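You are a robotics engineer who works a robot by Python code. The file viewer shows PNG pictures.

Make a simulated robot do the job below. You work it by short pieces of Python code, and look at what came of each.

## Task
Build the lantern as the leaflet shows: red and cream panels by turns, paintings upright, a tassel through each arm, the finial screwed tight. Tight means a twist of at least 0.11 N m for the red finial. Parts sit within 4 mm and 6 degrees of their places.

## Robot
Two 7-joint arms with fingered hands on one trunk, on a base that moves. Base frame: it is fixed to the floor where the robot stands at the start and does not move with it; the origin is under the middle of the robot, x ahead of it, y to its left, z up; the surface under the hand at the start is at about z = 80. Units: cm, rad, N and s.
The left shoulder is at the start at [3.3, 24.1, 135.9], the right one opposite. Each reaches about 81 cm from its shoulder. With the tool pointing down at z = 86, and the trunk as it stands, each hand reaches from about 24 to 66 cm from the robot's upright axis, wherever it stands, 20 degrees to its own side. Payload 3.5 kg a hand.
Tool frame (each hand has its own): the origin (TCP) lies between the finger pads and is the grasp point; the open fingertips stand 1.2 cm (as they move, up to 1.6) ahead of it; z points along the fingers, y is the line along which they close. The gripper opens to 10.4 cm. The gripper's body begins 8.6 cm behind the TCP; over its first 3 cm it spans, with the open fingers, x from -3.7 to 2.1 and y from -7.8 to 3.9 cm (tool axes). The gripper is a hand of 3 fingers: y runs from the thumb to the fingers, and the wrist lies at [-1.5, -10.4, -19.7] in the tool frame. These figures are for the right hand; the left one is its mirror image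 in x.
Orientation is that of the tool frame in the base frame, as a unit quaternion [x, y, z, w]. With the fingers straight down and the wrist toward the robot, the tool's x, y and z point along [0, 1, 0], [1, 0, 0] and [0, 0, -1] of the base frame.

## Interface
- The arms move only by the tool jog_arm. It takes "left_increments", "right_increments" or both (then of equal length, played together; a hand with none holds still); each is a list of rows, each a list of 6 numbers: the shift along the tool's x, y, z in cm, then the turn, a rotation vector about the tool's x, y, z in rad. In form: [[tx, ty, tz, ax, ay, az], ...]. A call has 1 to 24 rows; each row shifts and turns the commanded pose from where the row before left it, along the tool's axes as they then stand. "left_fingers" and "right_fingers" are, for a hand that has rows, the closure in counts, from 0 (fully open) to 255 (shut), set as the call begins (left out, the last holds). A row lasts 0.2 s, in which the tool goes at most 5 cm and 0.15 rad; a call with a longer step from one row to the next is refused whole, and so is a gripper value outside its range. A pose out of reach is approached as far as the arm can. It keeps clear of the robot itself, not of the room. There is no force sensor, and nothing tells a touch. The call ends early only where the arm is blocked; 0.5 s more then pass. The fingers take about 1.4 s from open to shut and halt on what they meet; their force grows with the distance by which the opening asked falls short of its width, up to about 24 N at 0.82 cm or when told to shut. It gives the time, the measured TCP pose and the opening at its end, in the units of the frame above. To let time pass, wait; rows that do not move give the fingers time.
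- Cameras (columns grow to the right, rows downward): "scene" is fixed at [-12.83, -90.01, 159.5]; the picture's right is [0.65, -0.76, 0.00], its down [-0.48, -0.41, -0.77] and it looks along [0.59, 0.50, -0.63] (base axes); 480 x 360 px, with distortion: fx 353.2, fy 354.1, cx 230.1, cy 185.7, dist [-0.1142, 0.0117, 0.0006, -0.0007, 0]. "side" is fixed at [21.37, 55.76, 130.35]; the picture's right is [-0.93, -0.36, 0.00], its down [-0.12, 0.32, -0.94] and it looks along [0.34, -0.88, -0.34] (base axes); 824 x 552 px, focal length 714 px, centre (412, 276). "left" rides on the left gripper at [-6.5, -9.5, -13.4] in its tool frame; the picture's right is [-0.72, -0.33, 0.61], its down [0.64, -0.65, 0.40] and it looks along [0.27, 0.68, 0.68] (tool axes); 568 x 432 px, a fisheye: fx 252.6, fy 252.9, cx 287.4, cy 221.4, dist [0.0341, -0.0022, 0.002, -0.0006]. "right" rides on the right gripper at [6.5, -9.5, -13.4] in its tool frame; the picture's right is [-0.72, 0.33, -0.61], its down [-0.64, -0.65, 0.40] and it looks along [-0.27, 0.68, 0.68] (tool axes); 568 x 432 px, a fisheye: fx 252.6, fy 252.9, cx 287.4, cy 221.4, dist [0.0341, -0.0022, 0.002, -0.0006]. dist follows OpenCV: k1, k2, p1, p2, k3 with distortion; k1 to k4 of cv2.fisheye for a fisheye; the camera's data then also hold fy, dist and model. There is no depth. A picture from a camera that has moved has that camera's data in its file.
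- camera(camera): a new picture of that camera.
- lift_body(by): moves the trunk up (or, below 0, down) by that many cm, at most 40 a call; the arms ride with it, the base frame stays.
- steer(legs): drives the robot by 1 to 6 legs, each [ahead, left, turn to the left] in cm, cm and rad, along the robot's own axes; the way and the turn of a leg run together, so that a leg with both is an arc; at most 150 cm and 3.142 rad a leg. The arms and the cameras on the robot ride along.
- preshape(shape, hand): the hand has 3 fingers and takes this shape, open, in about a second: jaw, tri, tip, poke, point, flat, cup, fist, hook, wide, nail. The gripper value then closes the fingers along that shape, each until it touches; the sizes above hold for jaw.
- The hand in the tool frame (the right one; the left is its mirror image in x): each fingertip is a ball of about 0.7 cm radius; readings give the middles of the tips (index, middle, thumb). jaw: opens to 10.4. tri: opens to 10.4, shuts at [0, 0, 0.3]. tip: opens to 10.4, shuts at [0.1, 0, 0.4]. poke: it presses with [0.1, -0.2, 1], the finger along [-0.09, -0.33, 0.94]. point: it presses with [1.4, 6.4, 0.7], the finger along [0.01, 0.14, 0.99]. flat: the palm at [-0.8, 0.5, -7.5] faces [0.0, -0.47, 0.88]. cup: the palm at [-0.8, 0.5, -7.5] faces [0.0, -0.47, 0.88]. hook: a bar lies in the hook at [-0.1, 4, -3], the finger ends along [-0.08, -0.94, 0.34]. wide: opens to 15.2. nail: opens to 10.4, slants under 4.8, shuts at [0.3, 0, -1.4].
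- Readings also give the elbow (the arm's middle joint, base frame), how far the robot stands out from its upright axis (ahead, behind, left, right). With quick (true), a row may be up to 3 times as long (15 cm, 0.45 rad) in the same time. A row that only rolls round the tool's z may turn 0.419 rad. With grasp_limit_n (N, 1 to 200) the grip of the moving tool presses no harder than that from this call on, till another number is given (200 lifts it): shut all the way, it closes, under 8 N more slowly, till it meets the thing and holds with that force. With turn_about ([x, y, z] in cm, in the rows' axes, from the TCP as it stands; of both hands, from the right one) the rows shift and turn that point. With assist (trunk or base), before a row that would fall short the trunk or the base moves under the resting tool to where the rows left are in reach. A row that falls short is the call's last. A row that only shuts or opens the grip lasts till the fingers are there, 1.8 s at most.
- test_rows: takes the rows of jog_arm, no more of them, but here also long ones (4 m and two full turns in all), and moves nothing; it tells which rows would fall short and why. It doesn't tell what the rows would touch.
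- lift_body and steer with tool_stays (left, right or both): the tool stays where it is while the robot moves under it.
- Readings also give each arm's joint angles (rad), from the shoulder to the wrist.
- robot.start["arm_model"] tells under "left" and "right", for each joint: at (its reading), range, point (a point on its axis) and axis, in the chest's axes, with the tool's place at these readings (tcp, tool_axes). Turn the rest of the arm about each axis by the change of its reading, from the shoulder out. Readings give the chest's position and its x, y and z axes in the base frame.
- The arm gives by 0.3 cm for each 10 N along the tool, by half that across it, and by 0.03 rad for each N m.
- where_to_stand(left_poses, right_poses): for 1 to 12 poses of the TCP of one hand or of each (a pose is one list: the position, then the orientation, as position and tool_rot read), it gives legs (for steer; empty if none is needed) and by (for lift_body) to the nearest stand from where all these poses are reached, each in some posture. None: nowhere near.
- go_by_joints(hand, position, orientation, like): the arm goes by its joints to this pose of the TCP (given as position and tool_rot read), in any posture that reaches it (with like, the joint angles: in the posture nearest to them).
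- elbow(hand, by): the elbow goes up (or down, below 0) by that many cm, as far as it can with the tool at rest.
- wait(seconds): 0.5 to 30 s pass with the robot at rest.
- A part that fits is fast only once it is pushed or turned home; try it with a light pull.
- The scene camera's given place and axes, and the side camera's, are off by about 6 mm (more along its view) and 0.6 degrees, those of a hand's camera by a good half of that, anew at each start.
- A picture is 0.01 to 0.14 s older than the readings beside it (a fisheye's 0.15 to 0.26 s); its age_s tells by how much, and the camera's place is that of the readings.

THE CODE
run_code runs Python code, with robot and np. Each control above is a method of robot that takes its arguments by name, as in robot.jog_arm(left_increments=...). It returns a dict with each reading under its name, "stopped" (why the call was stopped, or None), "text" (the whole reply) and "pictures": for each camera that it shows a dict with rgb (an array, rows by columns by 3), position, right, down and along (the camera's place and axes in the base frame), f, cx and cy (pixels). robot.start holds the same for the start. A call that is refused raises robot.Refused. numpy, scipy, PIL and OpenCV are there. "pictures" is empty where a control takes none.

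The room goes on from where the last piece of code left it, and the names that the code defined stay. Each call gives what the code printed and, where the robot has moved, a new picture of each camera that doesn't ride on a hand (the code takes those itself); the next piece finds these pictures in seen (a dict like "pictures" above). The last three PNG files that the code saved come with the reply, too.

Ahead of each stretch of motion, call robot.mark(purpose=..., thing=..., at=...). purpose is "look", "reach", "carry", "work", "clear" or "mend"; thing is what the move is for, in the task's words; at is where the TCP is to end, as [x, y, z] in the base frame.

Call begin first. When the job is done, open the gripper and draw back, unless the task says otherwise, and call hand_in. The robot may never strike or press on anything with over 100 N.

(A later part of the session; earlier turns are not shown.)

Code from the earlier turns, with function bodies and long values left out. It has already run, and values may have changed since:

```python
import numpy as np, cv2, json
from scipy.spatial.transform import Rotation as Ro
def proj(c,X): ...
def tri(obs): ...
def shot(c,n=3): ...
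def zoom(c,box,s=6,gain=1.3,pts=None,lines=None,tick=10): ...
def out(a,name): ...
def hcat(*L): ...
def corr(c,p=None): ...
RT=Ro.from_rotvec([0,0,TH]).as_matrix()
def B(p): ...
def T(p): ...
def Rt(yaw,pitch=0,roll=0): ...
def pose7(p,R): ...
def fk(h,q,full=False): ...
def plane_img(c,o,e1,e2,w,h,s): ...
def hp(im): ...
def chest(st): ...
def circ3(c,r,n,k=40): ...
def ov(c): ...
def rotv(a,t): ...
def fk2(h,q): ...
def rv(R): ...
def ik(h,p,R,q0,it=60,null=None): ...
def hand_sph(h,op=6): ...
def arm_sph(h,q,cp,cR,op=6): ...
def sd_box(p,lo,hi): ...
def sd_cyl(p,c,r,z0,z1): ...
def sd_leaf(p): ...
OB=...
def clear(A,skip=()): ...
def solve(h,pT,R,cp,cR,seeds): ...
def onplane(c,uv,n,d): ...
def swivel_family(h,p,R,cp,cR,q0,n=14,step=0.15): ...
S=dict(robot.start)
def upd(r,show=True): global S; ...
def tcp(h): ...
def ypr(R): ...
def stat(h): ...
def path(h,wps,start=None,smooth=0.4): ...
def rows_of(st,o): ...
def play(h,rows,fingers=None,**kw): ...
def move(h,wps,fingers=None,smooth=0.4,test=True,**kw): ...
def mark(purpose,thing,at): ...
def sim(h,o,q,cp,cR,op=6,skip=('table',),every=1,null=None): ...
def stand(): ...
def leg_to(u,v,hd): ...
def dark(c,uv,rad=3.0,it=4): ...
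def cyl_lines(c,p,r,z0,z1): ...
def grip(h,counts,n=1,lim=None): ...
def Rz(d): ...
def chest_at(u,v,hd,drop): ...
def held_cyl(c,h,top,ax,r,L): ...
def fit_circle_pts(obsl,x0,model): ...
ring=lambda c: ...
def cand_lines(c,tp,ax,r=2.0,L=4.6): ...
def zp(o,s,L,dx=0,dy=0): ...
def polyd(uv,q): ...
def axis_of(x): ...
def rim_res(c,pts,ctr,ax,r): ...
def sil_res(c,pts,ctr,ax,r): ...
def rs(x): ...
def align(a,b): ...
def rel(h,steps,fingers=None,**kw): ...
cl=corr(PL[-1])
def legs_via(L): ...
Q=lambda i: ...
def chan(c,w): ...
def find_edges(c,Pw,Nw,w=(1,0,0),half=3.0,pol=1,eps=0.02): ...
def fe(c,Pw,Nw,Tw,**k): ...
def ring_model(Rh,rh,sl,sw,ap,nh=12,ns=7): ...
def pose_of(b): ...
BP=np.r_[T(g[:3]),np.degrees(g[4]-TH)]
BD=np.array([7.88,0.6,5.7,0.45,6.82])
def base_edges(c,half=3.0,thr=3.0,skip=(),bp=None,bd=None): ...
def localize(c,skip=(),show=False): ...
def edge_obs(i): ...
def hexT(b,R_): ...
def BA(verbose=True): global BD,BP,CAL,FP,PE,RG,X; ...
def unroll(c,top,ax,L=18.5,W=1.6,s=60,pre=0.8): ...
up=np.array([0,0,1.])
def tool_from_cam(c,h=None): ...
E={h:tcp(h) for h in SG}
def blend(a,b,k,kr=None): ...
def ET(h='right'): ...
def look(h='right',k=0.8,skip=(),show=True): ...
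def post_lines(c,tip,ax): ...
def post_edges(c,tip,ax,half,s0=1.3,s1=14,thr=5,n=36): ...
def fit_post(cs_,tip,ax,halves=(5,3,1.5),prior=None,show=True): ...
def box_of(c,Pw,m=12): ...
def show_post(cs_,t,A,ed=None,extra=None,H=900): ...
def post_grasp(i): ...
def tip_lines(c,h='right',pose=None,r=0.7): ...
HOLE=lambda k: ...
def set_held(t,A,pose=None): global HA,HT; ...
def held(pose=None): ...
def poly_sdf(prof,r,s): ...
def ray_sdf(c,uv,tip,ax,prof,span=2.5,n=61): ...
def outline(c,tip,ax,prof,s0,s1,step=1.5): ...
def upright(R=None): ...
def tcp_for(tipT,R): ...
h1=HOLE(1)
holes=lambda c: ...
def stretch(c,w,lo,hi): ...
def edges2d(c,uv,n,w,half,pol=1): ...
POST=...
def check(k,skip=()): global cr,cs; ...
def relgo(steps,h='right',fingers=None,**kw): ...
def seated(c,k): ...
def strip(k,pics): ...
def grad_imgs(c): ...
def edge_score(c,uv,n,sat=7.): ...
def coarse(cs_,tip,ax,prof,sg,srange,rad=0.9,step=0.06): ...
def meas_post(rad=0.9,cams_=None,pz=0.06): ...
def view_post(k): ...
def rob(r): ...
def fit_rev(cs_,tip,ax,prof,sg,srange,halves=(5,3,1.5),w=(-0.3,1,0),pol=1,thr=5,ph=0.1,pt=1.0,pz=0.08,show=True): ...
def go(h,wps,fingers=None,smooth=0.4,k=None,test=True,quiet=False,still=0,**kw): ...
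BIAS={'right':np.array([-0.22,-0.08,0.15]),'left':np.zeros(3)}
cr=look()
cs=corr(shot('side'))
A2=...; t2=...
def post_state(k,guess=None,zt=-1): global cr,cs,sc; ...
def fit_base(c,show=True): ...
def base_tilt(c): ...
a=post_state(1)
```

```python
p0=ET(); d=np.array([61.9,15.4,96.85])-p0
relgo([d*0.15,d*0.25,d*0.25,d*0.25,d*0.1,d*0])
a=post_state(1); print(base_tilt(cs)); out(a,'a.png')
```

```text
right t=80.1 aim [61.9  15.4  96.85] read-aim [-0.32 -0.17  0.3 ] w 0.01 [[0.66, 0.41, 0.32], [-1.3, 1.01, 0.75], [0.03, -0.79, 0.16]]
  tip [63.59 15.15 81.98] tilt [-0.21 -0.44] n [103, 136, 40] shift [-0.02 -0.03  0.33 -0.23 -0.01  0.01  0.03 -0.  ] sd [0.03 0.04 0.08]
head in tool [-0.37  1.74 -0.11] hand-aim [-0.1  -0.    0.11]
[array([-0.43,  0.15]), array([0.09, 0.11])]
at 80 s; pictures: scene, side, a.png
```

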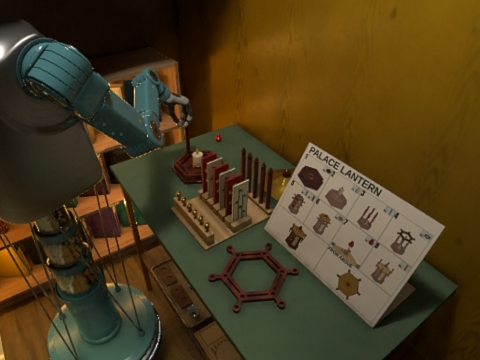

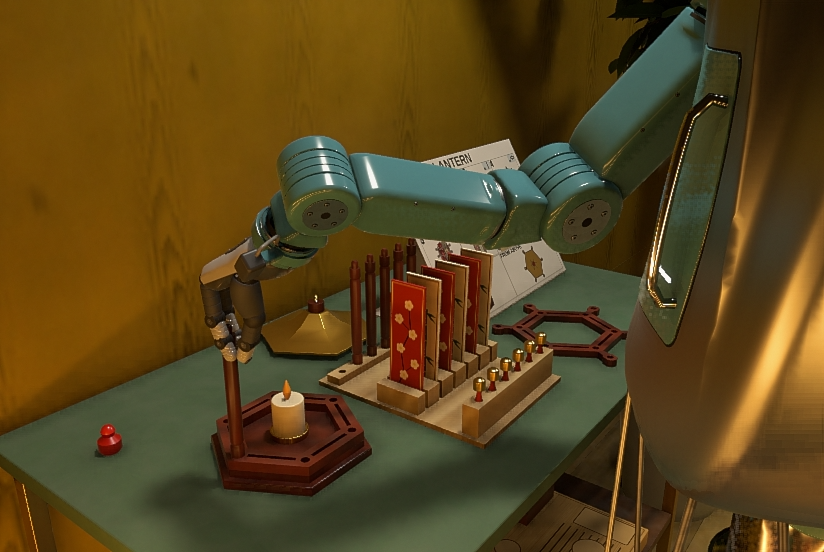

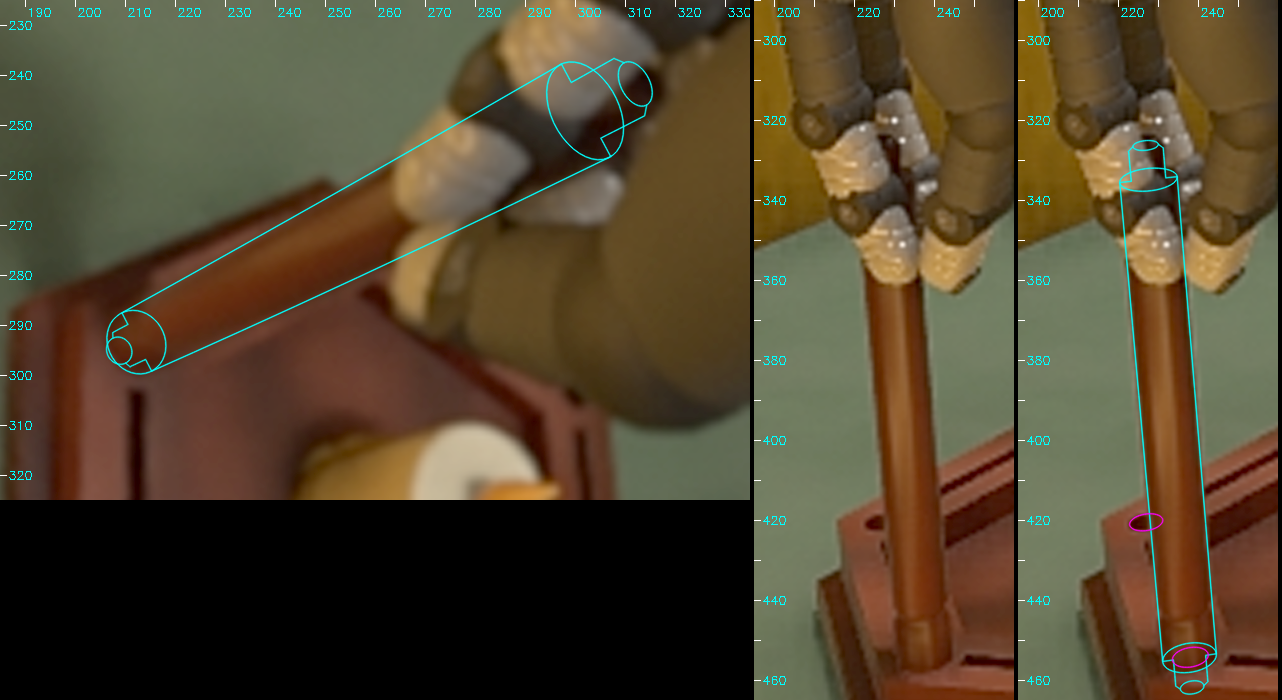

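```python
def Rside(az,dn):
    z=np.array([np.cos(np.radians(dn))*np.cos(np.radians(az)),np.cos(np.radians(dn))*np.sin(np.radians(az)),-np.sin(np.radians(dn))])
    x=np.array([0,0,-1.]); x-=z*(x@z); x/=np.linalg.norm(x); return RT@np.c_[x,np.cross(z,x),z]
cp,cR=chest(S); E['left']=tcp('left')
OB['candle']=lambda p:sd_cyl(p,BP[:2],2,80,89); OB['base']=lambda p:sd_cyl(p,BP[:2],10,80,83); OB['tassels']=lambda p:sd_box(p,(45,-28,80),(48,-8,88))
AR=arm_sph('right',S['right_joint angles'],cp,cR,0)
OB['rarm']=lambda p:np.min(np.linalg.norm(p[:,None]-T(AR[:,:3])[None],axis=2)-AR[:,3],axis=1)
for az,dn in ((-25,20),(-15,18),(-30,15)):
    Rl=Rside(az,dn); pl=np.r_[h1[:2],91.3]-T(Rl@[0.2,0,0.45])
    wl=[([25,33,88],Ro.from_matrix([E['left'][1],Rl]).mean().as_matrix(),4),(pl-T(Rl@[0,0,22])-[0,0,3],Rl,4.5),(pl-T(Rl@[0,0,4]),Rl,4),(pl,Rl,1.5)]
    st,o=path('left',wl); print(az,dn,len(o)); sim('left',o,S['left_joint angles'],cp,cR,op=4.5,skip=(),every=3)
    print(robot.test_rows(left_increments=rows_of(st,o)[:24])['text'][:250])
```

```text
-25 20 20
0 [21.15 35.6  77.77] e0.01 [-0.67  0.29 -0.07  1.7  -0.11 -0.06  0.37] elb z 112.1 table (12.3, 6)
3 [23.17 34.24 83.13] e0.00 [-0.73  0.35 -0.06  1.85  0.08 -0.04  0.55] elb z 113.6 table (11.2, 7)
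6 [27.14 32.03 88.76] e0.00 [-0.74  0.3  -0.06  1.96  0.25 -0.05  0.71] elb z 113.4 table (11.5, 7)
9 [37.66 27.17 93.29] e0.00 [-0.54 -0.   -0.11  1.95  0.28 -0.15  0.77] elb z 109.2 table (11.8, 8)
12 [48.33 22.23 95.38] e0.00 [-0.31 -0.33 -0.11  1.72  0.22 -0.12  0.76] elb z 108.3 rarm (10.9, 12)
15 [58.51 17.49 93.25] e6.27 [ 0.02 -0.4   0.02  1.24  0.23  0.05  0.59] elb z 108.1 base (7.9, 12)
18 [62.91 15.43 91.78] e0.03 [ 0.26 -0.4  -0.21  0.85  0.96  0.32  0.14] elb z 109.8 rarm (3.1, 10)
19 [63.26 15.27 91.64] e0.00 [ 0.29 -0.4  -0.22  0.81  0.96  0.34  0.16] elb z 110.0 rarm (3.1, 10)
left hand would fall short: row 18, 19, 20 (row 18: the arm would meet the robot's body; short by 0.4 cm and 0.0 rad; the last pose is in reach with the trunk moved by -5.0 cm; with assist the robot looks for a place from which the rows are in reach)
-15 18 21
0 [21.13 35.61 77.73] e0.01 [-0.67  0.29 -0.07  1.69 -0.11 -0.06  0.37] elb z 112.1 table (12.3, 6)
3 [22.99 34.36 82.66] e0.00 [-0.74  0.29 -0.04  1.82  0.05 -0.01  0.53] elb z 113.3 table (11.4, 7)
6 [25.82 32.44 87.95] e0.00 [-0.77  0.21 -0.02  1.93  0.19  0.03  0.67] elb z 113.6 table (11.9, 7)
9 [34.38 26.56 91.87] e0.00 [-0.66 -0.12 -0.08  1.92  0.22  0.01  0.69] elb z 111.1 table (10.6, 8)
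12 [43.79 20.69 94.95] e1.41 [-0.5  -0.4  -0.13  1.74  0.37  0.11  0.53] elb z 110.7 table (12.5, 8)
15 [54.87 17.46 93.59] e0.01 [-0.09 -0.4  -0.27  1.29  1.12  0.4  -0.07] elb z 108.4 rarm (5.4, 13)
18 [61.9  15.57 92.08] e0.03 [ 0.28 -0.4  -0.37  0.77  1.15  0.62  0.14] elb z 110.1 rarm (3.4, 11)
20 [63.23 15.22 91.63] e0.11 [ 0.4  -0.4  -0.45  0.59  1.2   0.7   0.24] elb z 111.4 candle (3.3, 12)
left hand would fall short: row 19 (row 19: the arm would meet the robot's body; short by 1.5 cm and 0.0 rad; the last pose is in reach with the trunk moved by -5.0 cm; with assist the robot looks for a place from which the rows are in reach)
left fi
-30 15 21
0 [21.13 35.61 77.73] e0.01 [-0.67  0.3  -0.07  1.69 -0.11 -0.06  0.37] elb z 112.1 table (12.3, 6)
3 [23.02 34.34 82.74] e0.00 [-0.72  0.4  -0.09  1.82  0.1  -0.02  0.56] elb z 113.8 table (11.2, 7)
6 [26.21 32.62 88.04] e0.00 [-0.73  0.43 -0.1   1.91  0.28  0.03  0.75] elb z 114.2 table (11.5, 7)
9 [35.97 29.1  91.48] e0.00 [-0.51  0.25 -0.18  1.86  0.39 -0.02  0.85] elb z 109.5 table (10.2, 12)
12 [46.21 25.06 93.97] e0.00 [-0.28 -0.01 -0.22  1.67  0.43 -0.    0.89] elb z 106.4 table (12.1, 8)
15 [56.1  19.44 93.06] e0.00 [-0.01 -0.26 -0.2   1.29  0.34  0.08  0.81] elb z 106.8 rarm (5.8, 12)
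18 [62.1  15.98 91.97] e0.00 [ 0.24 -0.36 -0.15  0.88  0.33  0.25  0.78] elb z 109.1 rarm (3.3, 11)
20 [63.25 15.31 91.61] e0.00 [ 0.31 -0.38 -0.15  0.75  0.33  0.31  0.79] elb z 109.9 rarm (3.3, 10)
every row is in reach
left fingertips at the last pose, as now bent (base frame): [[68.2, 1.2, 92.1], [67.9, 1.5, 90.5], [62.5, -4.2, 91.6]]
at 80 s; pictures: scene, side
```

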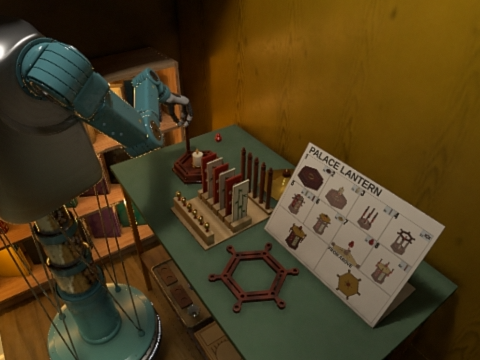

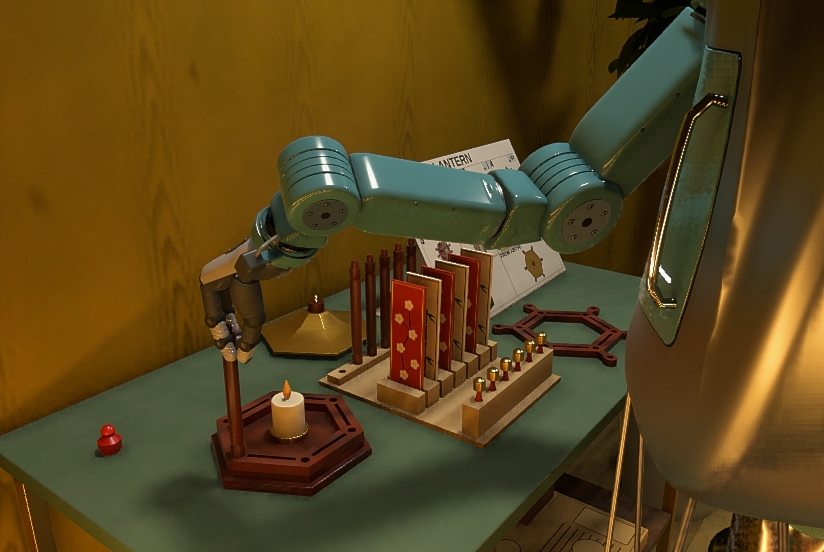

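```python
Rl=Rside(-35,16); pl=np.r_[h1[:2],91.3]-T(Rl@[0.2,0,0.45])
wl=[([25,33,88],Ro.from_matrix([E['left'][1],Rl]).mean().as_matrix(),4),(pl-T(Rl@[0,0,22])-[0,0,3],Rl,4.5),(pl-T(Rl@[0,0,3.5]),Rl,4)]
st,o=path('left',wl+[(pl,Rl,1.5)]); sim('left',o,S['left_joint angles'],cp,cR,op=4.5,skip=(),every=4); print(robot.test_rows(left_increments=rows_of(st,o)[:24])['text'][:100])
mark('mend','post',pl)
go('left',wl,fingers=150,k=0.6,still=1,grasp_limit_n=14)
cl=look('left'); t2,A2=held(tool_from_cam(cr))
out(zoom(cl,(150,100,500,400),3,1.4,lines=post_lines(cl,t2,A2)+tip_lines(cl,'left',tool_from_cam(cl))+holes(cl)),'a.png')
```

```text
0 [21.15 35.6  77.77] e0.00 [-0.67  0.3  -0.08  1.7  -0.11 -0.06  0.37] elb z 112.1 table (12.2, 6)
4 [23.89 33.75 85.04] e0.00 [-0.73  0.47 -0.1   1.88  0.2  -0.02  0.65] elb z 114.6 table (11.3, 7)
8 [34.54 30.48 91.04] e0.00 [-0.51  0.4  -0.2   1.88  0.42 -0.04  0.87] elb z 110.6 table (10.0, 12)
12 [49.17 25.21 94.21] e0.00 [-0.16  0.07 -0.27  1.6   0.47 -0.05  0.93] elb z 105.9 table (12.3, 8)
16 [60.77 17.09 92.42] e0.00 [ 0.19 -0.25 -0.26  1.04  0.37  0.11  0.84] elb z 107.7 rarm (3.3, 12)
19 [63.27 15.34 91.62] e0.00 [ 0.32 -0.3  -0.26  0.8   0.37  0.22  0.85] elb z 109.3 rarm (3.2, 10)
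left hand would fall short: row 15, 17, 18, 19 (row 15: the arm would meet the robot's body; short b
NOT MOVED left hand would fall short: row 16, 18 (row 16: the arm would meet the robot's body; short by 2.7 cm and 0.0 rad; the last pose is in reach with the trunk moved by -5.0 cm; with assist the robot looks for a place from which the rows are in reach)
left fingertips at the last pose, as now bent (base frame): [[66.3, 3.5, 93.0], [65.9, 3.8, 91.4], [60.1, -1.3, 92.5]]
Traceback (most recent call last):
  File "code71", line 6, in <module>
    go('left',wl,fingers=150,k=0.6,still=1,grasp_limit_n=14)
    ~~^^^^^^^^^^^^^^^^^^^^^^^^^^^^^^^^^^^^^^^^^^^^^^^^^^^^^^
  File "code59", line 7, in go
    if 'fall short' in t: print('NOT MOVED',t); raise RuntimeError('short')
                                                ^^^^^^^^^^^^^^^^^^^^^^^^^^^
RuntimeError: short
at 80 s; pictures: scene, side
```

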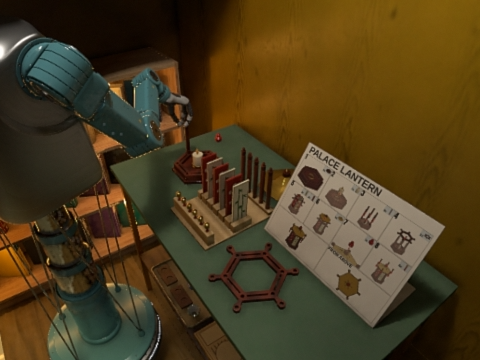

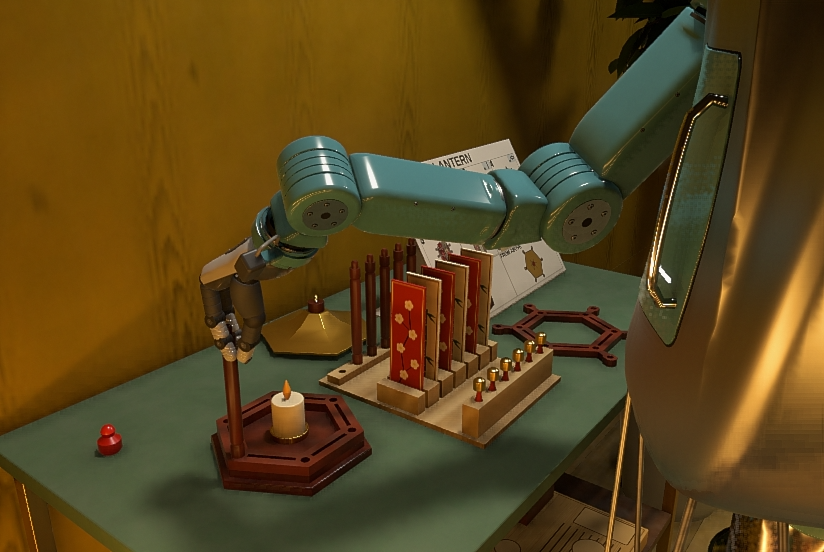

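```python
for az in (-28,-32,-40,-50):
  for dn,z in ((15,91.3),(12,91),(16,90),(20,89.5)):
    Rl=Rside(az,dn); pl=np.r_[h1[:2],z]-T(Rl@[0.2,0,0.45])
    wl=[([25,33,88],Ro.from_matrix([E['left'][1],Rl]).mean().as_matrix(),4),(pl-T(Rl@[0,0,22])-[0,0,5],Rl,4.5),(pl-T(Rl@[0,0,3.5]),Rl,4)]
    st,o=path('left',wl+[(pl,Rl,1.5)]); print(az,dn,z,robot.test_rows(left_increments=rows_of(st,o)[:24])['text'].split('\n')[0][:130])
```

```text
-28 15 91.3 every row is in reach
-28 12 91 every row is in reach
-28 16 90 every row is in reach
-28 20 89.5 left hand would fall short: row 17, 18, 19, 20 (row 17: the arm would meet the robot's body; short by 1.3 cm and 0.0 rad; the last
-32 15 91.3 every row is in reach
-32 12 91 every row is in reach
-32 16 90 every row is in reach
-32 20 89.5 left hand would fall short: row 17, 18, 19, 20 (row 17: the arm would meet the robot's body; short by 1.0 cm and 0.0 rad; another 
-40 15 91.3 every row is in reach
-40 12 91 every row is in reach
-40 16 90 every row is in reach
-40 20 89.5 left hand would fall short: row 16, 17, 18 (row 16: joint 7 at its end (1 is at the shoulder); short by 0.8 cm and 0.0 rad; anothe
-50 15 91.3 every row is in reach
-50 12 91 every row is in reach
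-50 16 90 every row is in reach
-50 20 89.5 every row is in reach
at 80 s; pictures: scene, side
```

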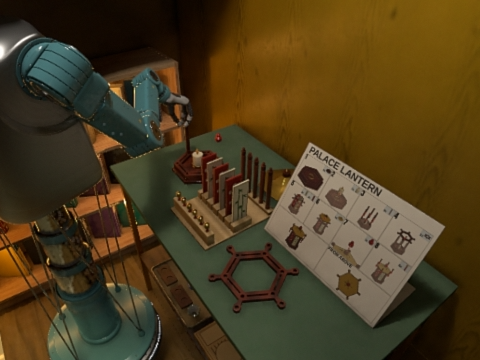

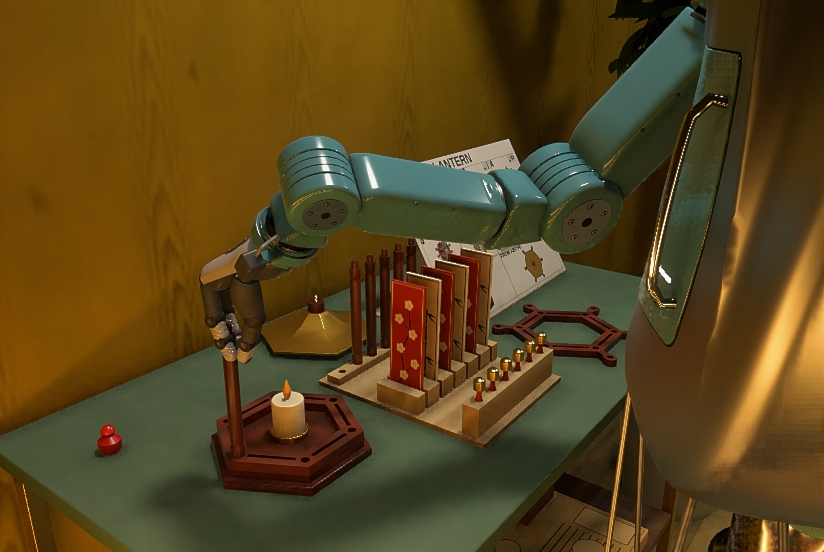

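```python
Rl=Rside(-45,13); pl=np.r_[h1[:2],91.0]-T(Rl@[0.2,0,0.45])
wl=[([25,33,88],Ro.from_matrix([E['left'][1],Rl]).mean().as_matrix(),4),(pl-T(Rl@[0,0,22])-[0,0,4],Rl,4.5),(pl-T(Rl@[0,0,3.5]),Rl,4)]
st,o=path('left',wl+[(pl,Rl,1.5)]); sim('left',o,S['left_joint angles'],cp,cR,op=4.5,skip=(),every=3)
mark('mend','post',pl)
go('left',wl,fingers=150,k=0.6,still=1,grasp_limit_n=14)
cl=look('left'); t2,A2=held(tool_from_cam(cr))
out(zoom(cl,(150,100,500,400),3,1.4,lines=post_lines(cl,t2,A2)+tip_lines(cl,'left',tool_from_cam(cl))+holes(cl)),'a.png')
```

```text
0 [21.15 35.6  77.77] e0.00 [-0.67  0.31 -0.08  1.7  -0.1  -0.06  0.37] elb z 112.2 table (12.2, 6)
3 [23.15 34.25 83.09] e0.00 [-0.7   0.52 -0.14  1.83  0.16 -0.04  0.61] elb z 114.5 table (11.0, 7)
6 [27.44 32.78 88.29] e0.00 [-0.63  0.66 -0.23  1.87  0.4   0.05  0.84] elb z 115.2 table (10.9, 8)
9 [39.82 31.43 90.72] e0.00 [-0.18  0.63 -0.51  1.64  0.58  0.13  1.08] elb z 110.8 shelf (8.9, 14)
12 [51.   27.71 92.21] e0.00 [ 0.15  0.42 -0.69  1.34  0.65  0.21  1.22] elb z 108.1 table (10.3, 8)
15 [59.16 19.55 92.08] e0.00 [ 0.31  0.09 -0.68  1.03  0.6   0.19  1.11] elb z 107.5 rarm (4.9, 12)
18 [63.03 15.67 91.39] e0.00 [ 0.47 -0.08 -0.74  0.7   0.59  0.32  1.14] elb z 109.7 rarm (3.6, 11)
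19 [63.3 15.4 91.3] e0.00 [ 0.49 -0.09 -0.75  0.66  0.59  0.33  1.15] elb z 110.0 rarm (3.6, 10)
left t=84.1 aim [60.89 17.81 92.08] read-aim [-0.28  0.15  0.11] [-0.11 -0.01 -0.3 ] w 4.17 q [ 0.36  0.04 -0.69  0.95  0.6   0.21  1.11] elb [ 14.79  29.09 107.95]
loc 98 med 0.13 [-0.5   0.01 -0.25] [-0.07  0.07 -0.09]
  vision-E [-0.37  0.38 -0.27] [ 0.03 -0.13  0.04] read-vision [ 0.26 -0.32  0.32]
at 84 s; pictures: scene, side, a.png
```

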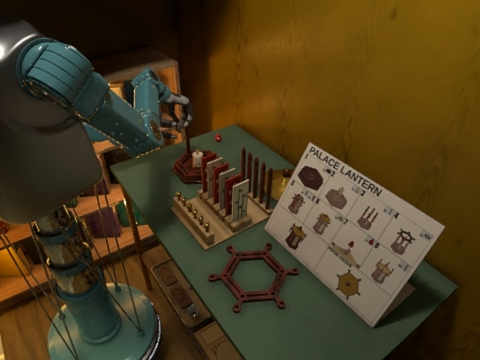

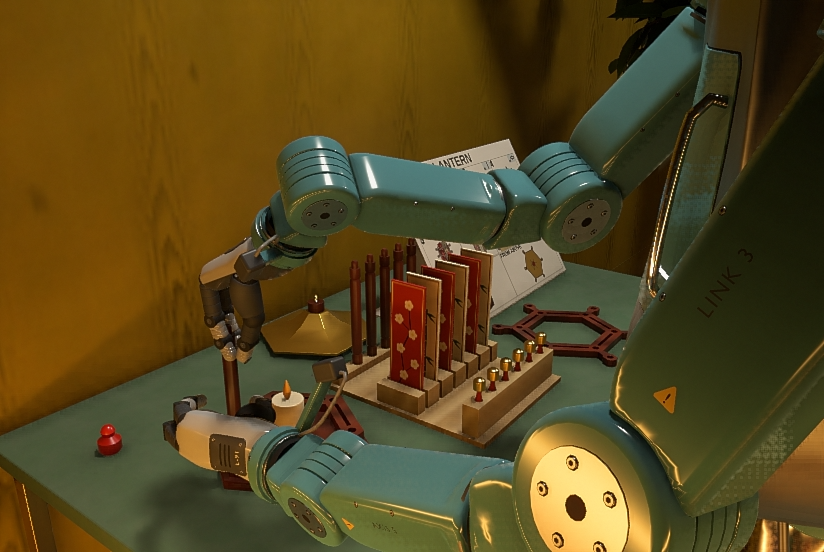

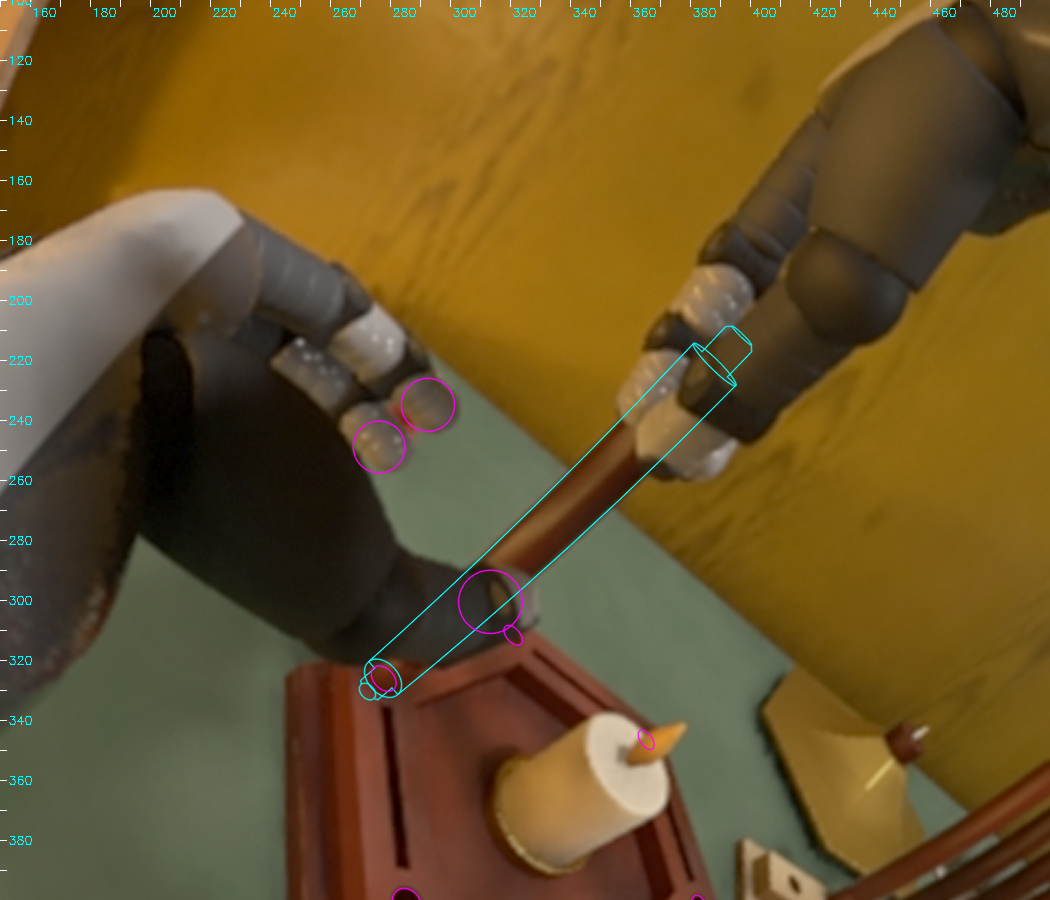

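```python
BIAS['left']=np.array([0.25,-0.3,0.3])
go('left',[(pl+T(Rl@[0,0,0.1]),Rl,1.6)])
grip('left',255,lim=14)
cl=look('left'); a1=zoom(cl,(230,170,430,370),4,1.4,lines=post_lines(cl,t2,A2))
out(a1,'a.png')
```

```text
left t=85.6 aim [63.37 15.33 91.27] read-aim [ 0.35 -0.05  0.24] [-0.16 -0.11  0.31] w 4.17 q [ 0.51 -0.09 -0.8   0.65  0.69  0.35  1.1 ] elb [ 19.8   26.62 110.07]
left t=87.3 width 0.79 [[-0.67, 0.94, 0.42], [1.09, 1.08, 0.37], [0.0, -1.4, 0.29]]
loc 103 med 0.14 [-0.44  0.12 -0.02] [-0.08  0.05 -0.22]
  vision-E [ 0.21  0.08 -0.13] [-0.18 -0.14  0.36] read-vision [ 0.26 -0.23  0.43]
at 87 s; pictures: scene, side, a.png
```

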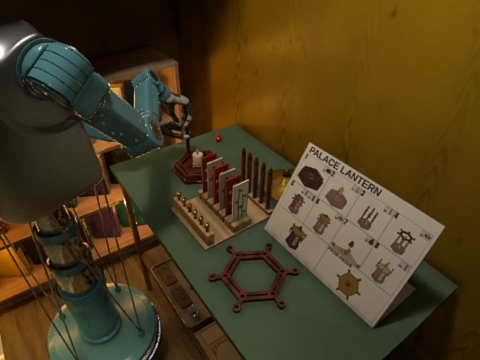

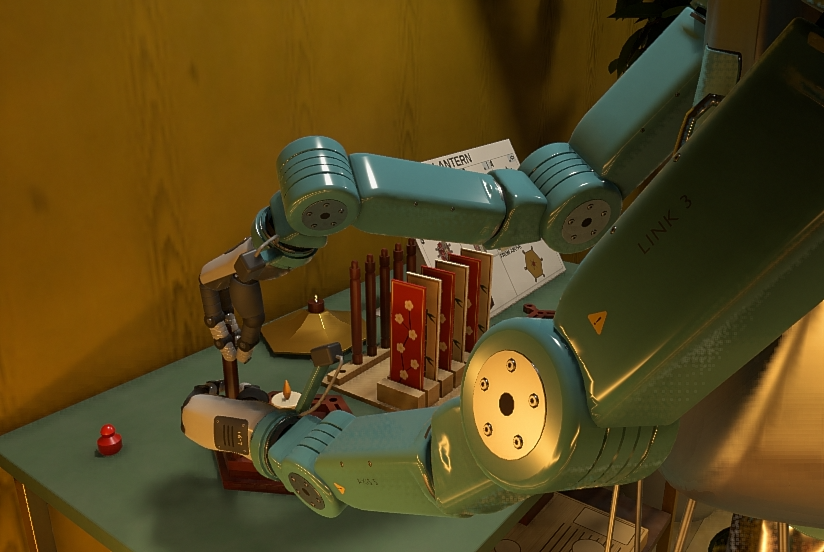

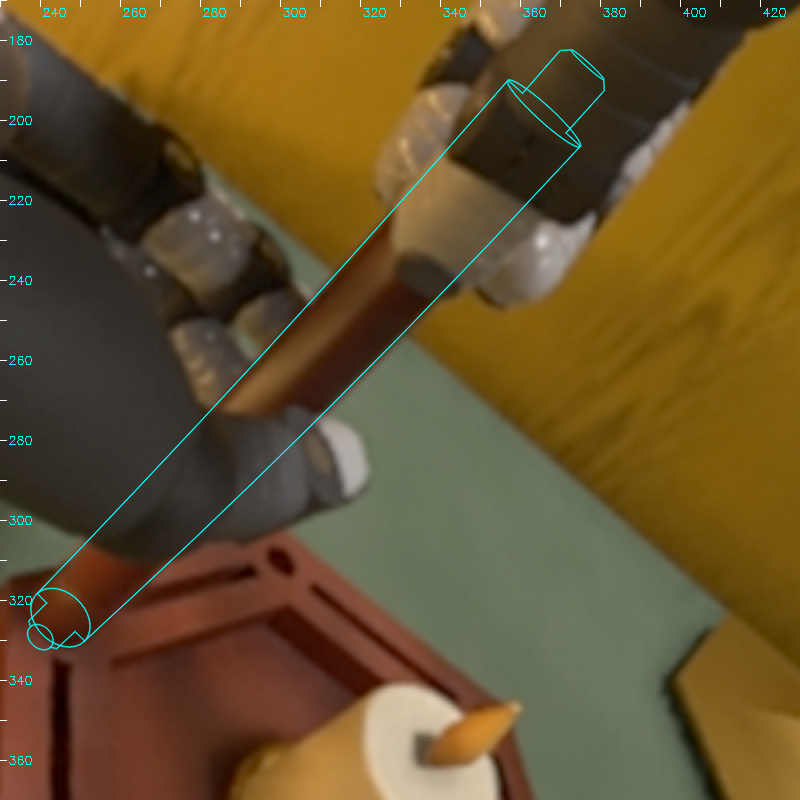

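```python
relgo([(-0.1,0,0.3),(-0.2,0,0.4),(-0.2,0,0.5),(-0.1,0,0.6),(0,0,0.7),(0,0,0.7)])
cl=look('left'); cr=look()
t3=B(h1-[0,0,1])
out(hcat(zoom(cl,(230,130,430,370),4,1.4,lines=post_lines(cl,t3,up)),zoom(cr,(185,225,335,325),5,1.5,lines=post_lines(cr,t3,up))),'a.png')
```

```text
right t=89.0 aim [ 61.3   15.4  100.05] read-aim [-0.16 -0.04  0.18] w 0.09 [[0.62, 0.68, 0.3], [-1.04, 0.15, 0.45], [0.03, -0.79, 0.16]]
loc 103 med 0.09 [-0.34  0.18 -0.03] [-0.18  0.1  -0.17]
  vision-E [ 0.07 -0.06 -0.02] [-0.06  0.03  0.04] read-vision [ 0.1  -0.14  0.28]
loc 129 med 0.20 [-0.17 -0.02  0.26] [0.27 0.09 0.12]
  vision-E [-0.   -0.01  0.04] [ 0.37 -0.25  0.  ] read-vision [-0.16 -0.03  0.14]
at 89 s; pictures: scene, side, a.png
```

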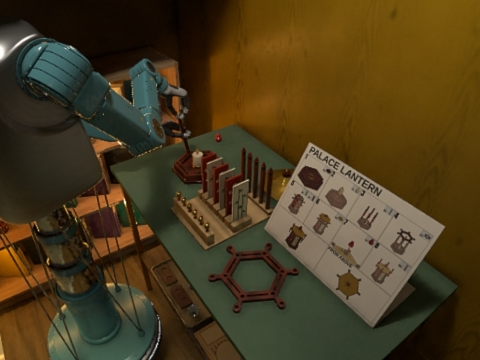

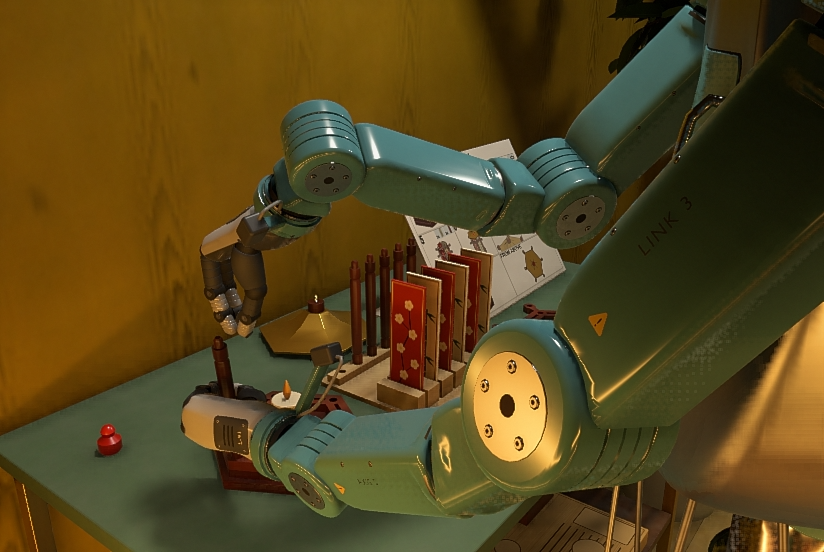

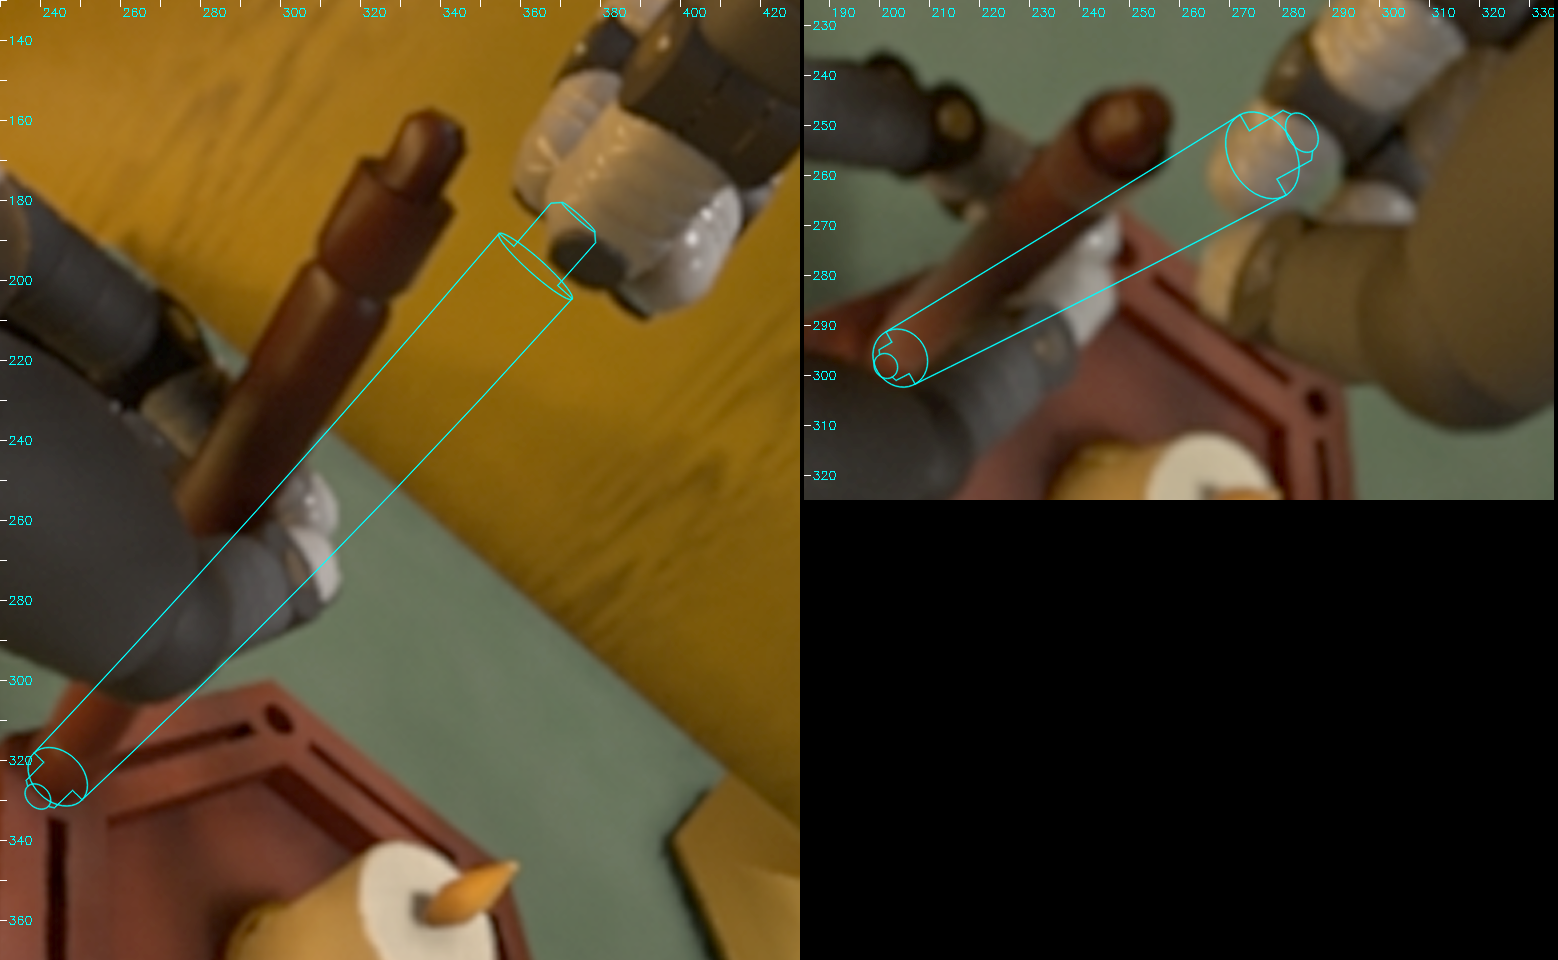

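```python
cs=corr(shot('side'))
Xt,e=tri([(cl,zp((230,130),4,[(441,118)])[0]),(cr,zp((185,225),5,[(1143,118)],804)[0]),(cs,(219,337))]); print(T(Xt),e)
tt=B(h1-[0,0,0.9]); AA=(Xt-tt)/np.linalg.norm(Xt-tt); print(np.linalg.norm(Xt-tt))
t2,A2,ed=fit_rev([cl,cr],Xt-17*AA,AA,POST,15.2,(0.9,17),halves=(3,1.5),w=None,thr=4,ph=0.3,pt=0.1,pz=0.3)
print(T(t2)-h1)
upd(robot.wait(seconds=0.5)); print(S['left_fingertips'],S['left_gripper_width'])
cl=look('left'); cr=look()
out(hcat(zoom(cl,(230,130,430,370),4,1.4,lines=post_lines(cl,t2,A2)),zoom(cr,(185,225,335,325),5,1.5,lines=post_lines(cr,t2,A2))),'a.png')
```

```text
[61.75 17.53 99.05] [array([ 1.1, -0.6]), array([ 0.1, -0.2]), array([0. , 0.8])]
17.236797162044795
  tip [63.63 15.06 82.21] tilt [-5.63  8.15] n [193, 113] shift [-0.04  0.09 -0.17  0.08 -0.12  0.02  0.01] sd [0.05 0.02 0.04]
[ 0.05 -0.06 -0.77]
[[-0.68, 0.37, 0.26], [1.01, 0.71, 0.17], [0.03, -0.67, 0.11]] 0.67
loc 103 med 0.09 [-0.38  0.18 -0.03] [-0.14  0.07 -0.18]
  vision-E [ 0.    0.03 -0.02] [ 0.01 -0.02  0.04] read-vision [ 0.11 -0.18  0.31]
loc 128 med 0.19 [-0.09 -0.03  0.12] [0.27 0.01 0.13]
  vision-E [-0.1  -0.02  0.09] [0.07 0.02 0.03] read-vision [-0.09 -0.04  0.02]
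at 89 s; pictures: scene, side, a.png
```

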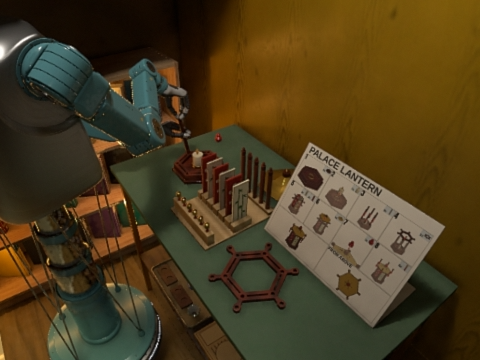

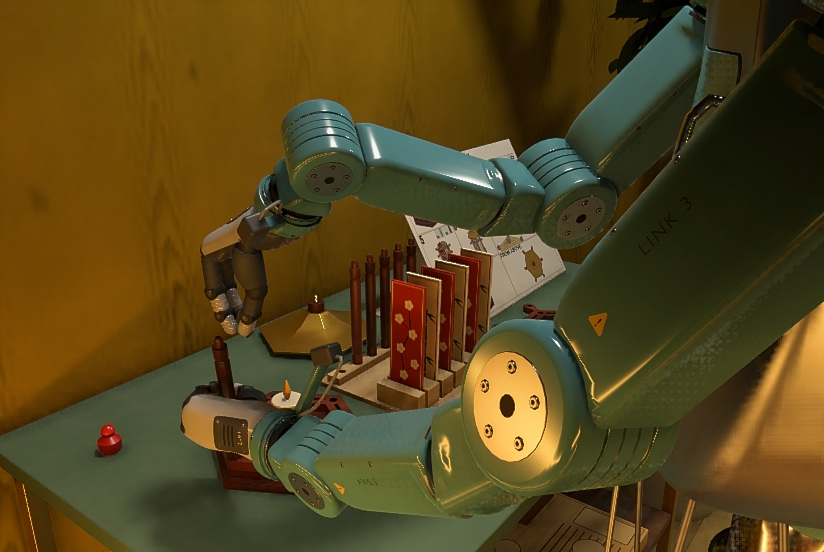

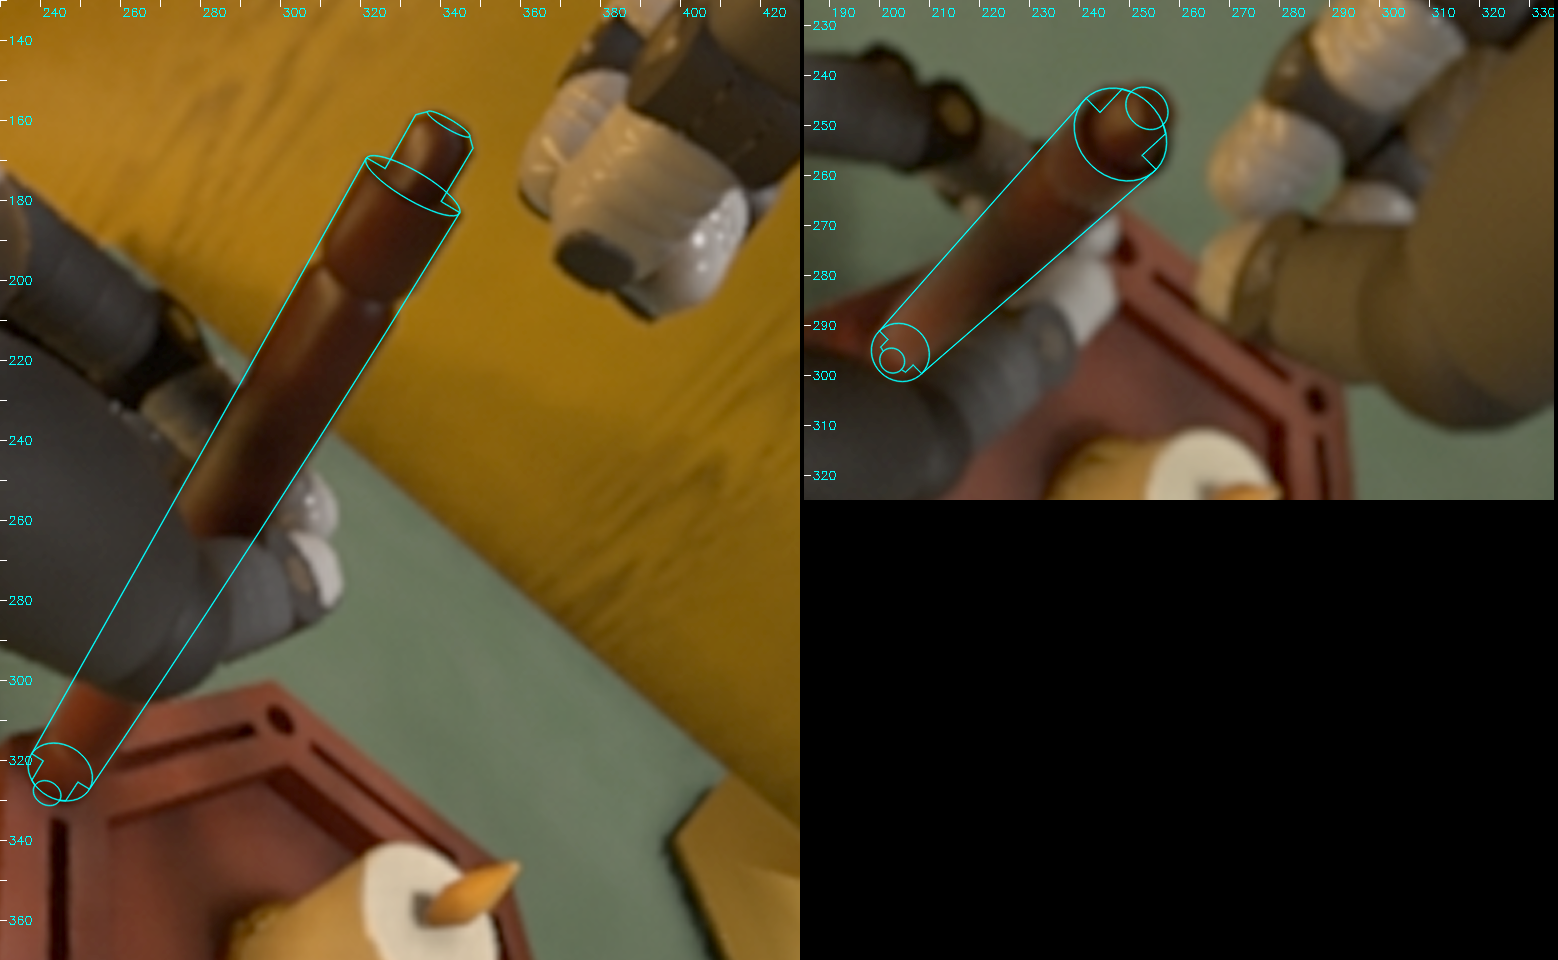

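```python
def go2(wl,wr,lf=None,rf=None,**kw):
    stL,oL=path('left',wl,start=E['left']); stR,oR=path('right',wr,start=E['right']); n=max(len(oL),len(oR)); oL+=[oL[-1]]*(n-len(oL)); oR+=[oR[-1]]*(n-len(oR))
    rl,rr=rows_of(stL,oL),rows_of(stR,oR); assert n<=24,n
    t=robot.test_rows(left_increments=rl,right_increments=rr)['text']
    if 'fall short' in t: print(t); raise RuntimeError('short')
    a=dict(left_increments=rl,right_increments=rr)
    if lf is not None: a['left_fingers']=lf
    if rf is not None: a['right_fingers']=rf
    r=upd(robot.jog_arm(**a,**kw)); E['left']=oL[-1]; E['right']=oR[-1]; stat('left'); stat('right'); return r
hd=T(t2+15.2*A2); print(hd)
grip('left',160,lim=5)
cl=look('left',show=False); t3,A3,ed=fit_rev([cl,look(show=False)],t2,A2,POST,15.2,(0.9,17),halves=(4,1.5),w=None,thr=4,ph=0.5,pt=0.1,pz=0.3)
hd=T(t3+15.2*A3); pL=ET('left'); back=T(Rl@[0,0,-1])
REST=([21,36,77],Rt(15,15))
go2([(pL+back*6,Rl,2.5),(pL+back*20-[0,0,4],Rl,4.5),([25,33,88],Ro.from_matrix([REST[1],Rl]).mean().as_matrix(),4.5),(REST[0],REST[1],4)],
    [(ET()+[0,0,1.2],None,0.8),(hd+[-0.1,0.2,3.6],Rt(0),0.8)],rf=165)
cr=look(); cs=corr(shot('side'))
t2,A2,ed=fit_rev([cr,cs],t3,A3,POST,15.2,(0.9,17),halves=(4,1.5),w=None,thr=4,ph=0.5,pt=0.05,pz=0.3)
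out(show_post([cr,cs],t2,A2),'a.png')
```

```text
[62.13 17.23 97.18]
left t=91.0 width 3.85 [[-0.56, 2.61, 0.39], [1.13, 2.64, 0.37], [-0.01, -2.71, 0.28]]
  tip [63.59 15.08 82.21] tilt [-5.14  7.29] n [179, 116] shift [ 0.03 -0.02 -0.04  0.23  0.    0.02  0.02] sd [0.06 0.03 0.04]
left t=95.3 T [21.27 36.1  77.49] ypr [14.55 14.79  0.21] w 3.9 q [-0.65  0.3  -0.07  1.68  0.1  -0.07  0.12] elb [-14.57  27.9  111.77]
right t=95.3 T [ 62.05  16.91 101.12] ypr [-0.05 -0.28 -0.36] w 3.58 q [ 0.79 -0.01 -0.83  1.33 -0.05 -1.6   1.11] elb [ 40.53  -9.36 115.33]
loc 105 med 0.18 [-0.07 -0.06  0.02] [ 0.34 -0.08  0.1 ]
  vision-E [ 0.07 -0.13  0.15] [-0.06 -0.07  0.25] read-vision [-0.15 -0.17  0.14]
  tip [63.58 15.04 82.14] tilt [-3.78  7.17] n [109, 187] shift [ 0.02  0.03 -0.32  0.15 -0.08  0.02  0.03] sd [0.03 0.03 0.07]
at 95 s; pictures: scene, side, a.png
```

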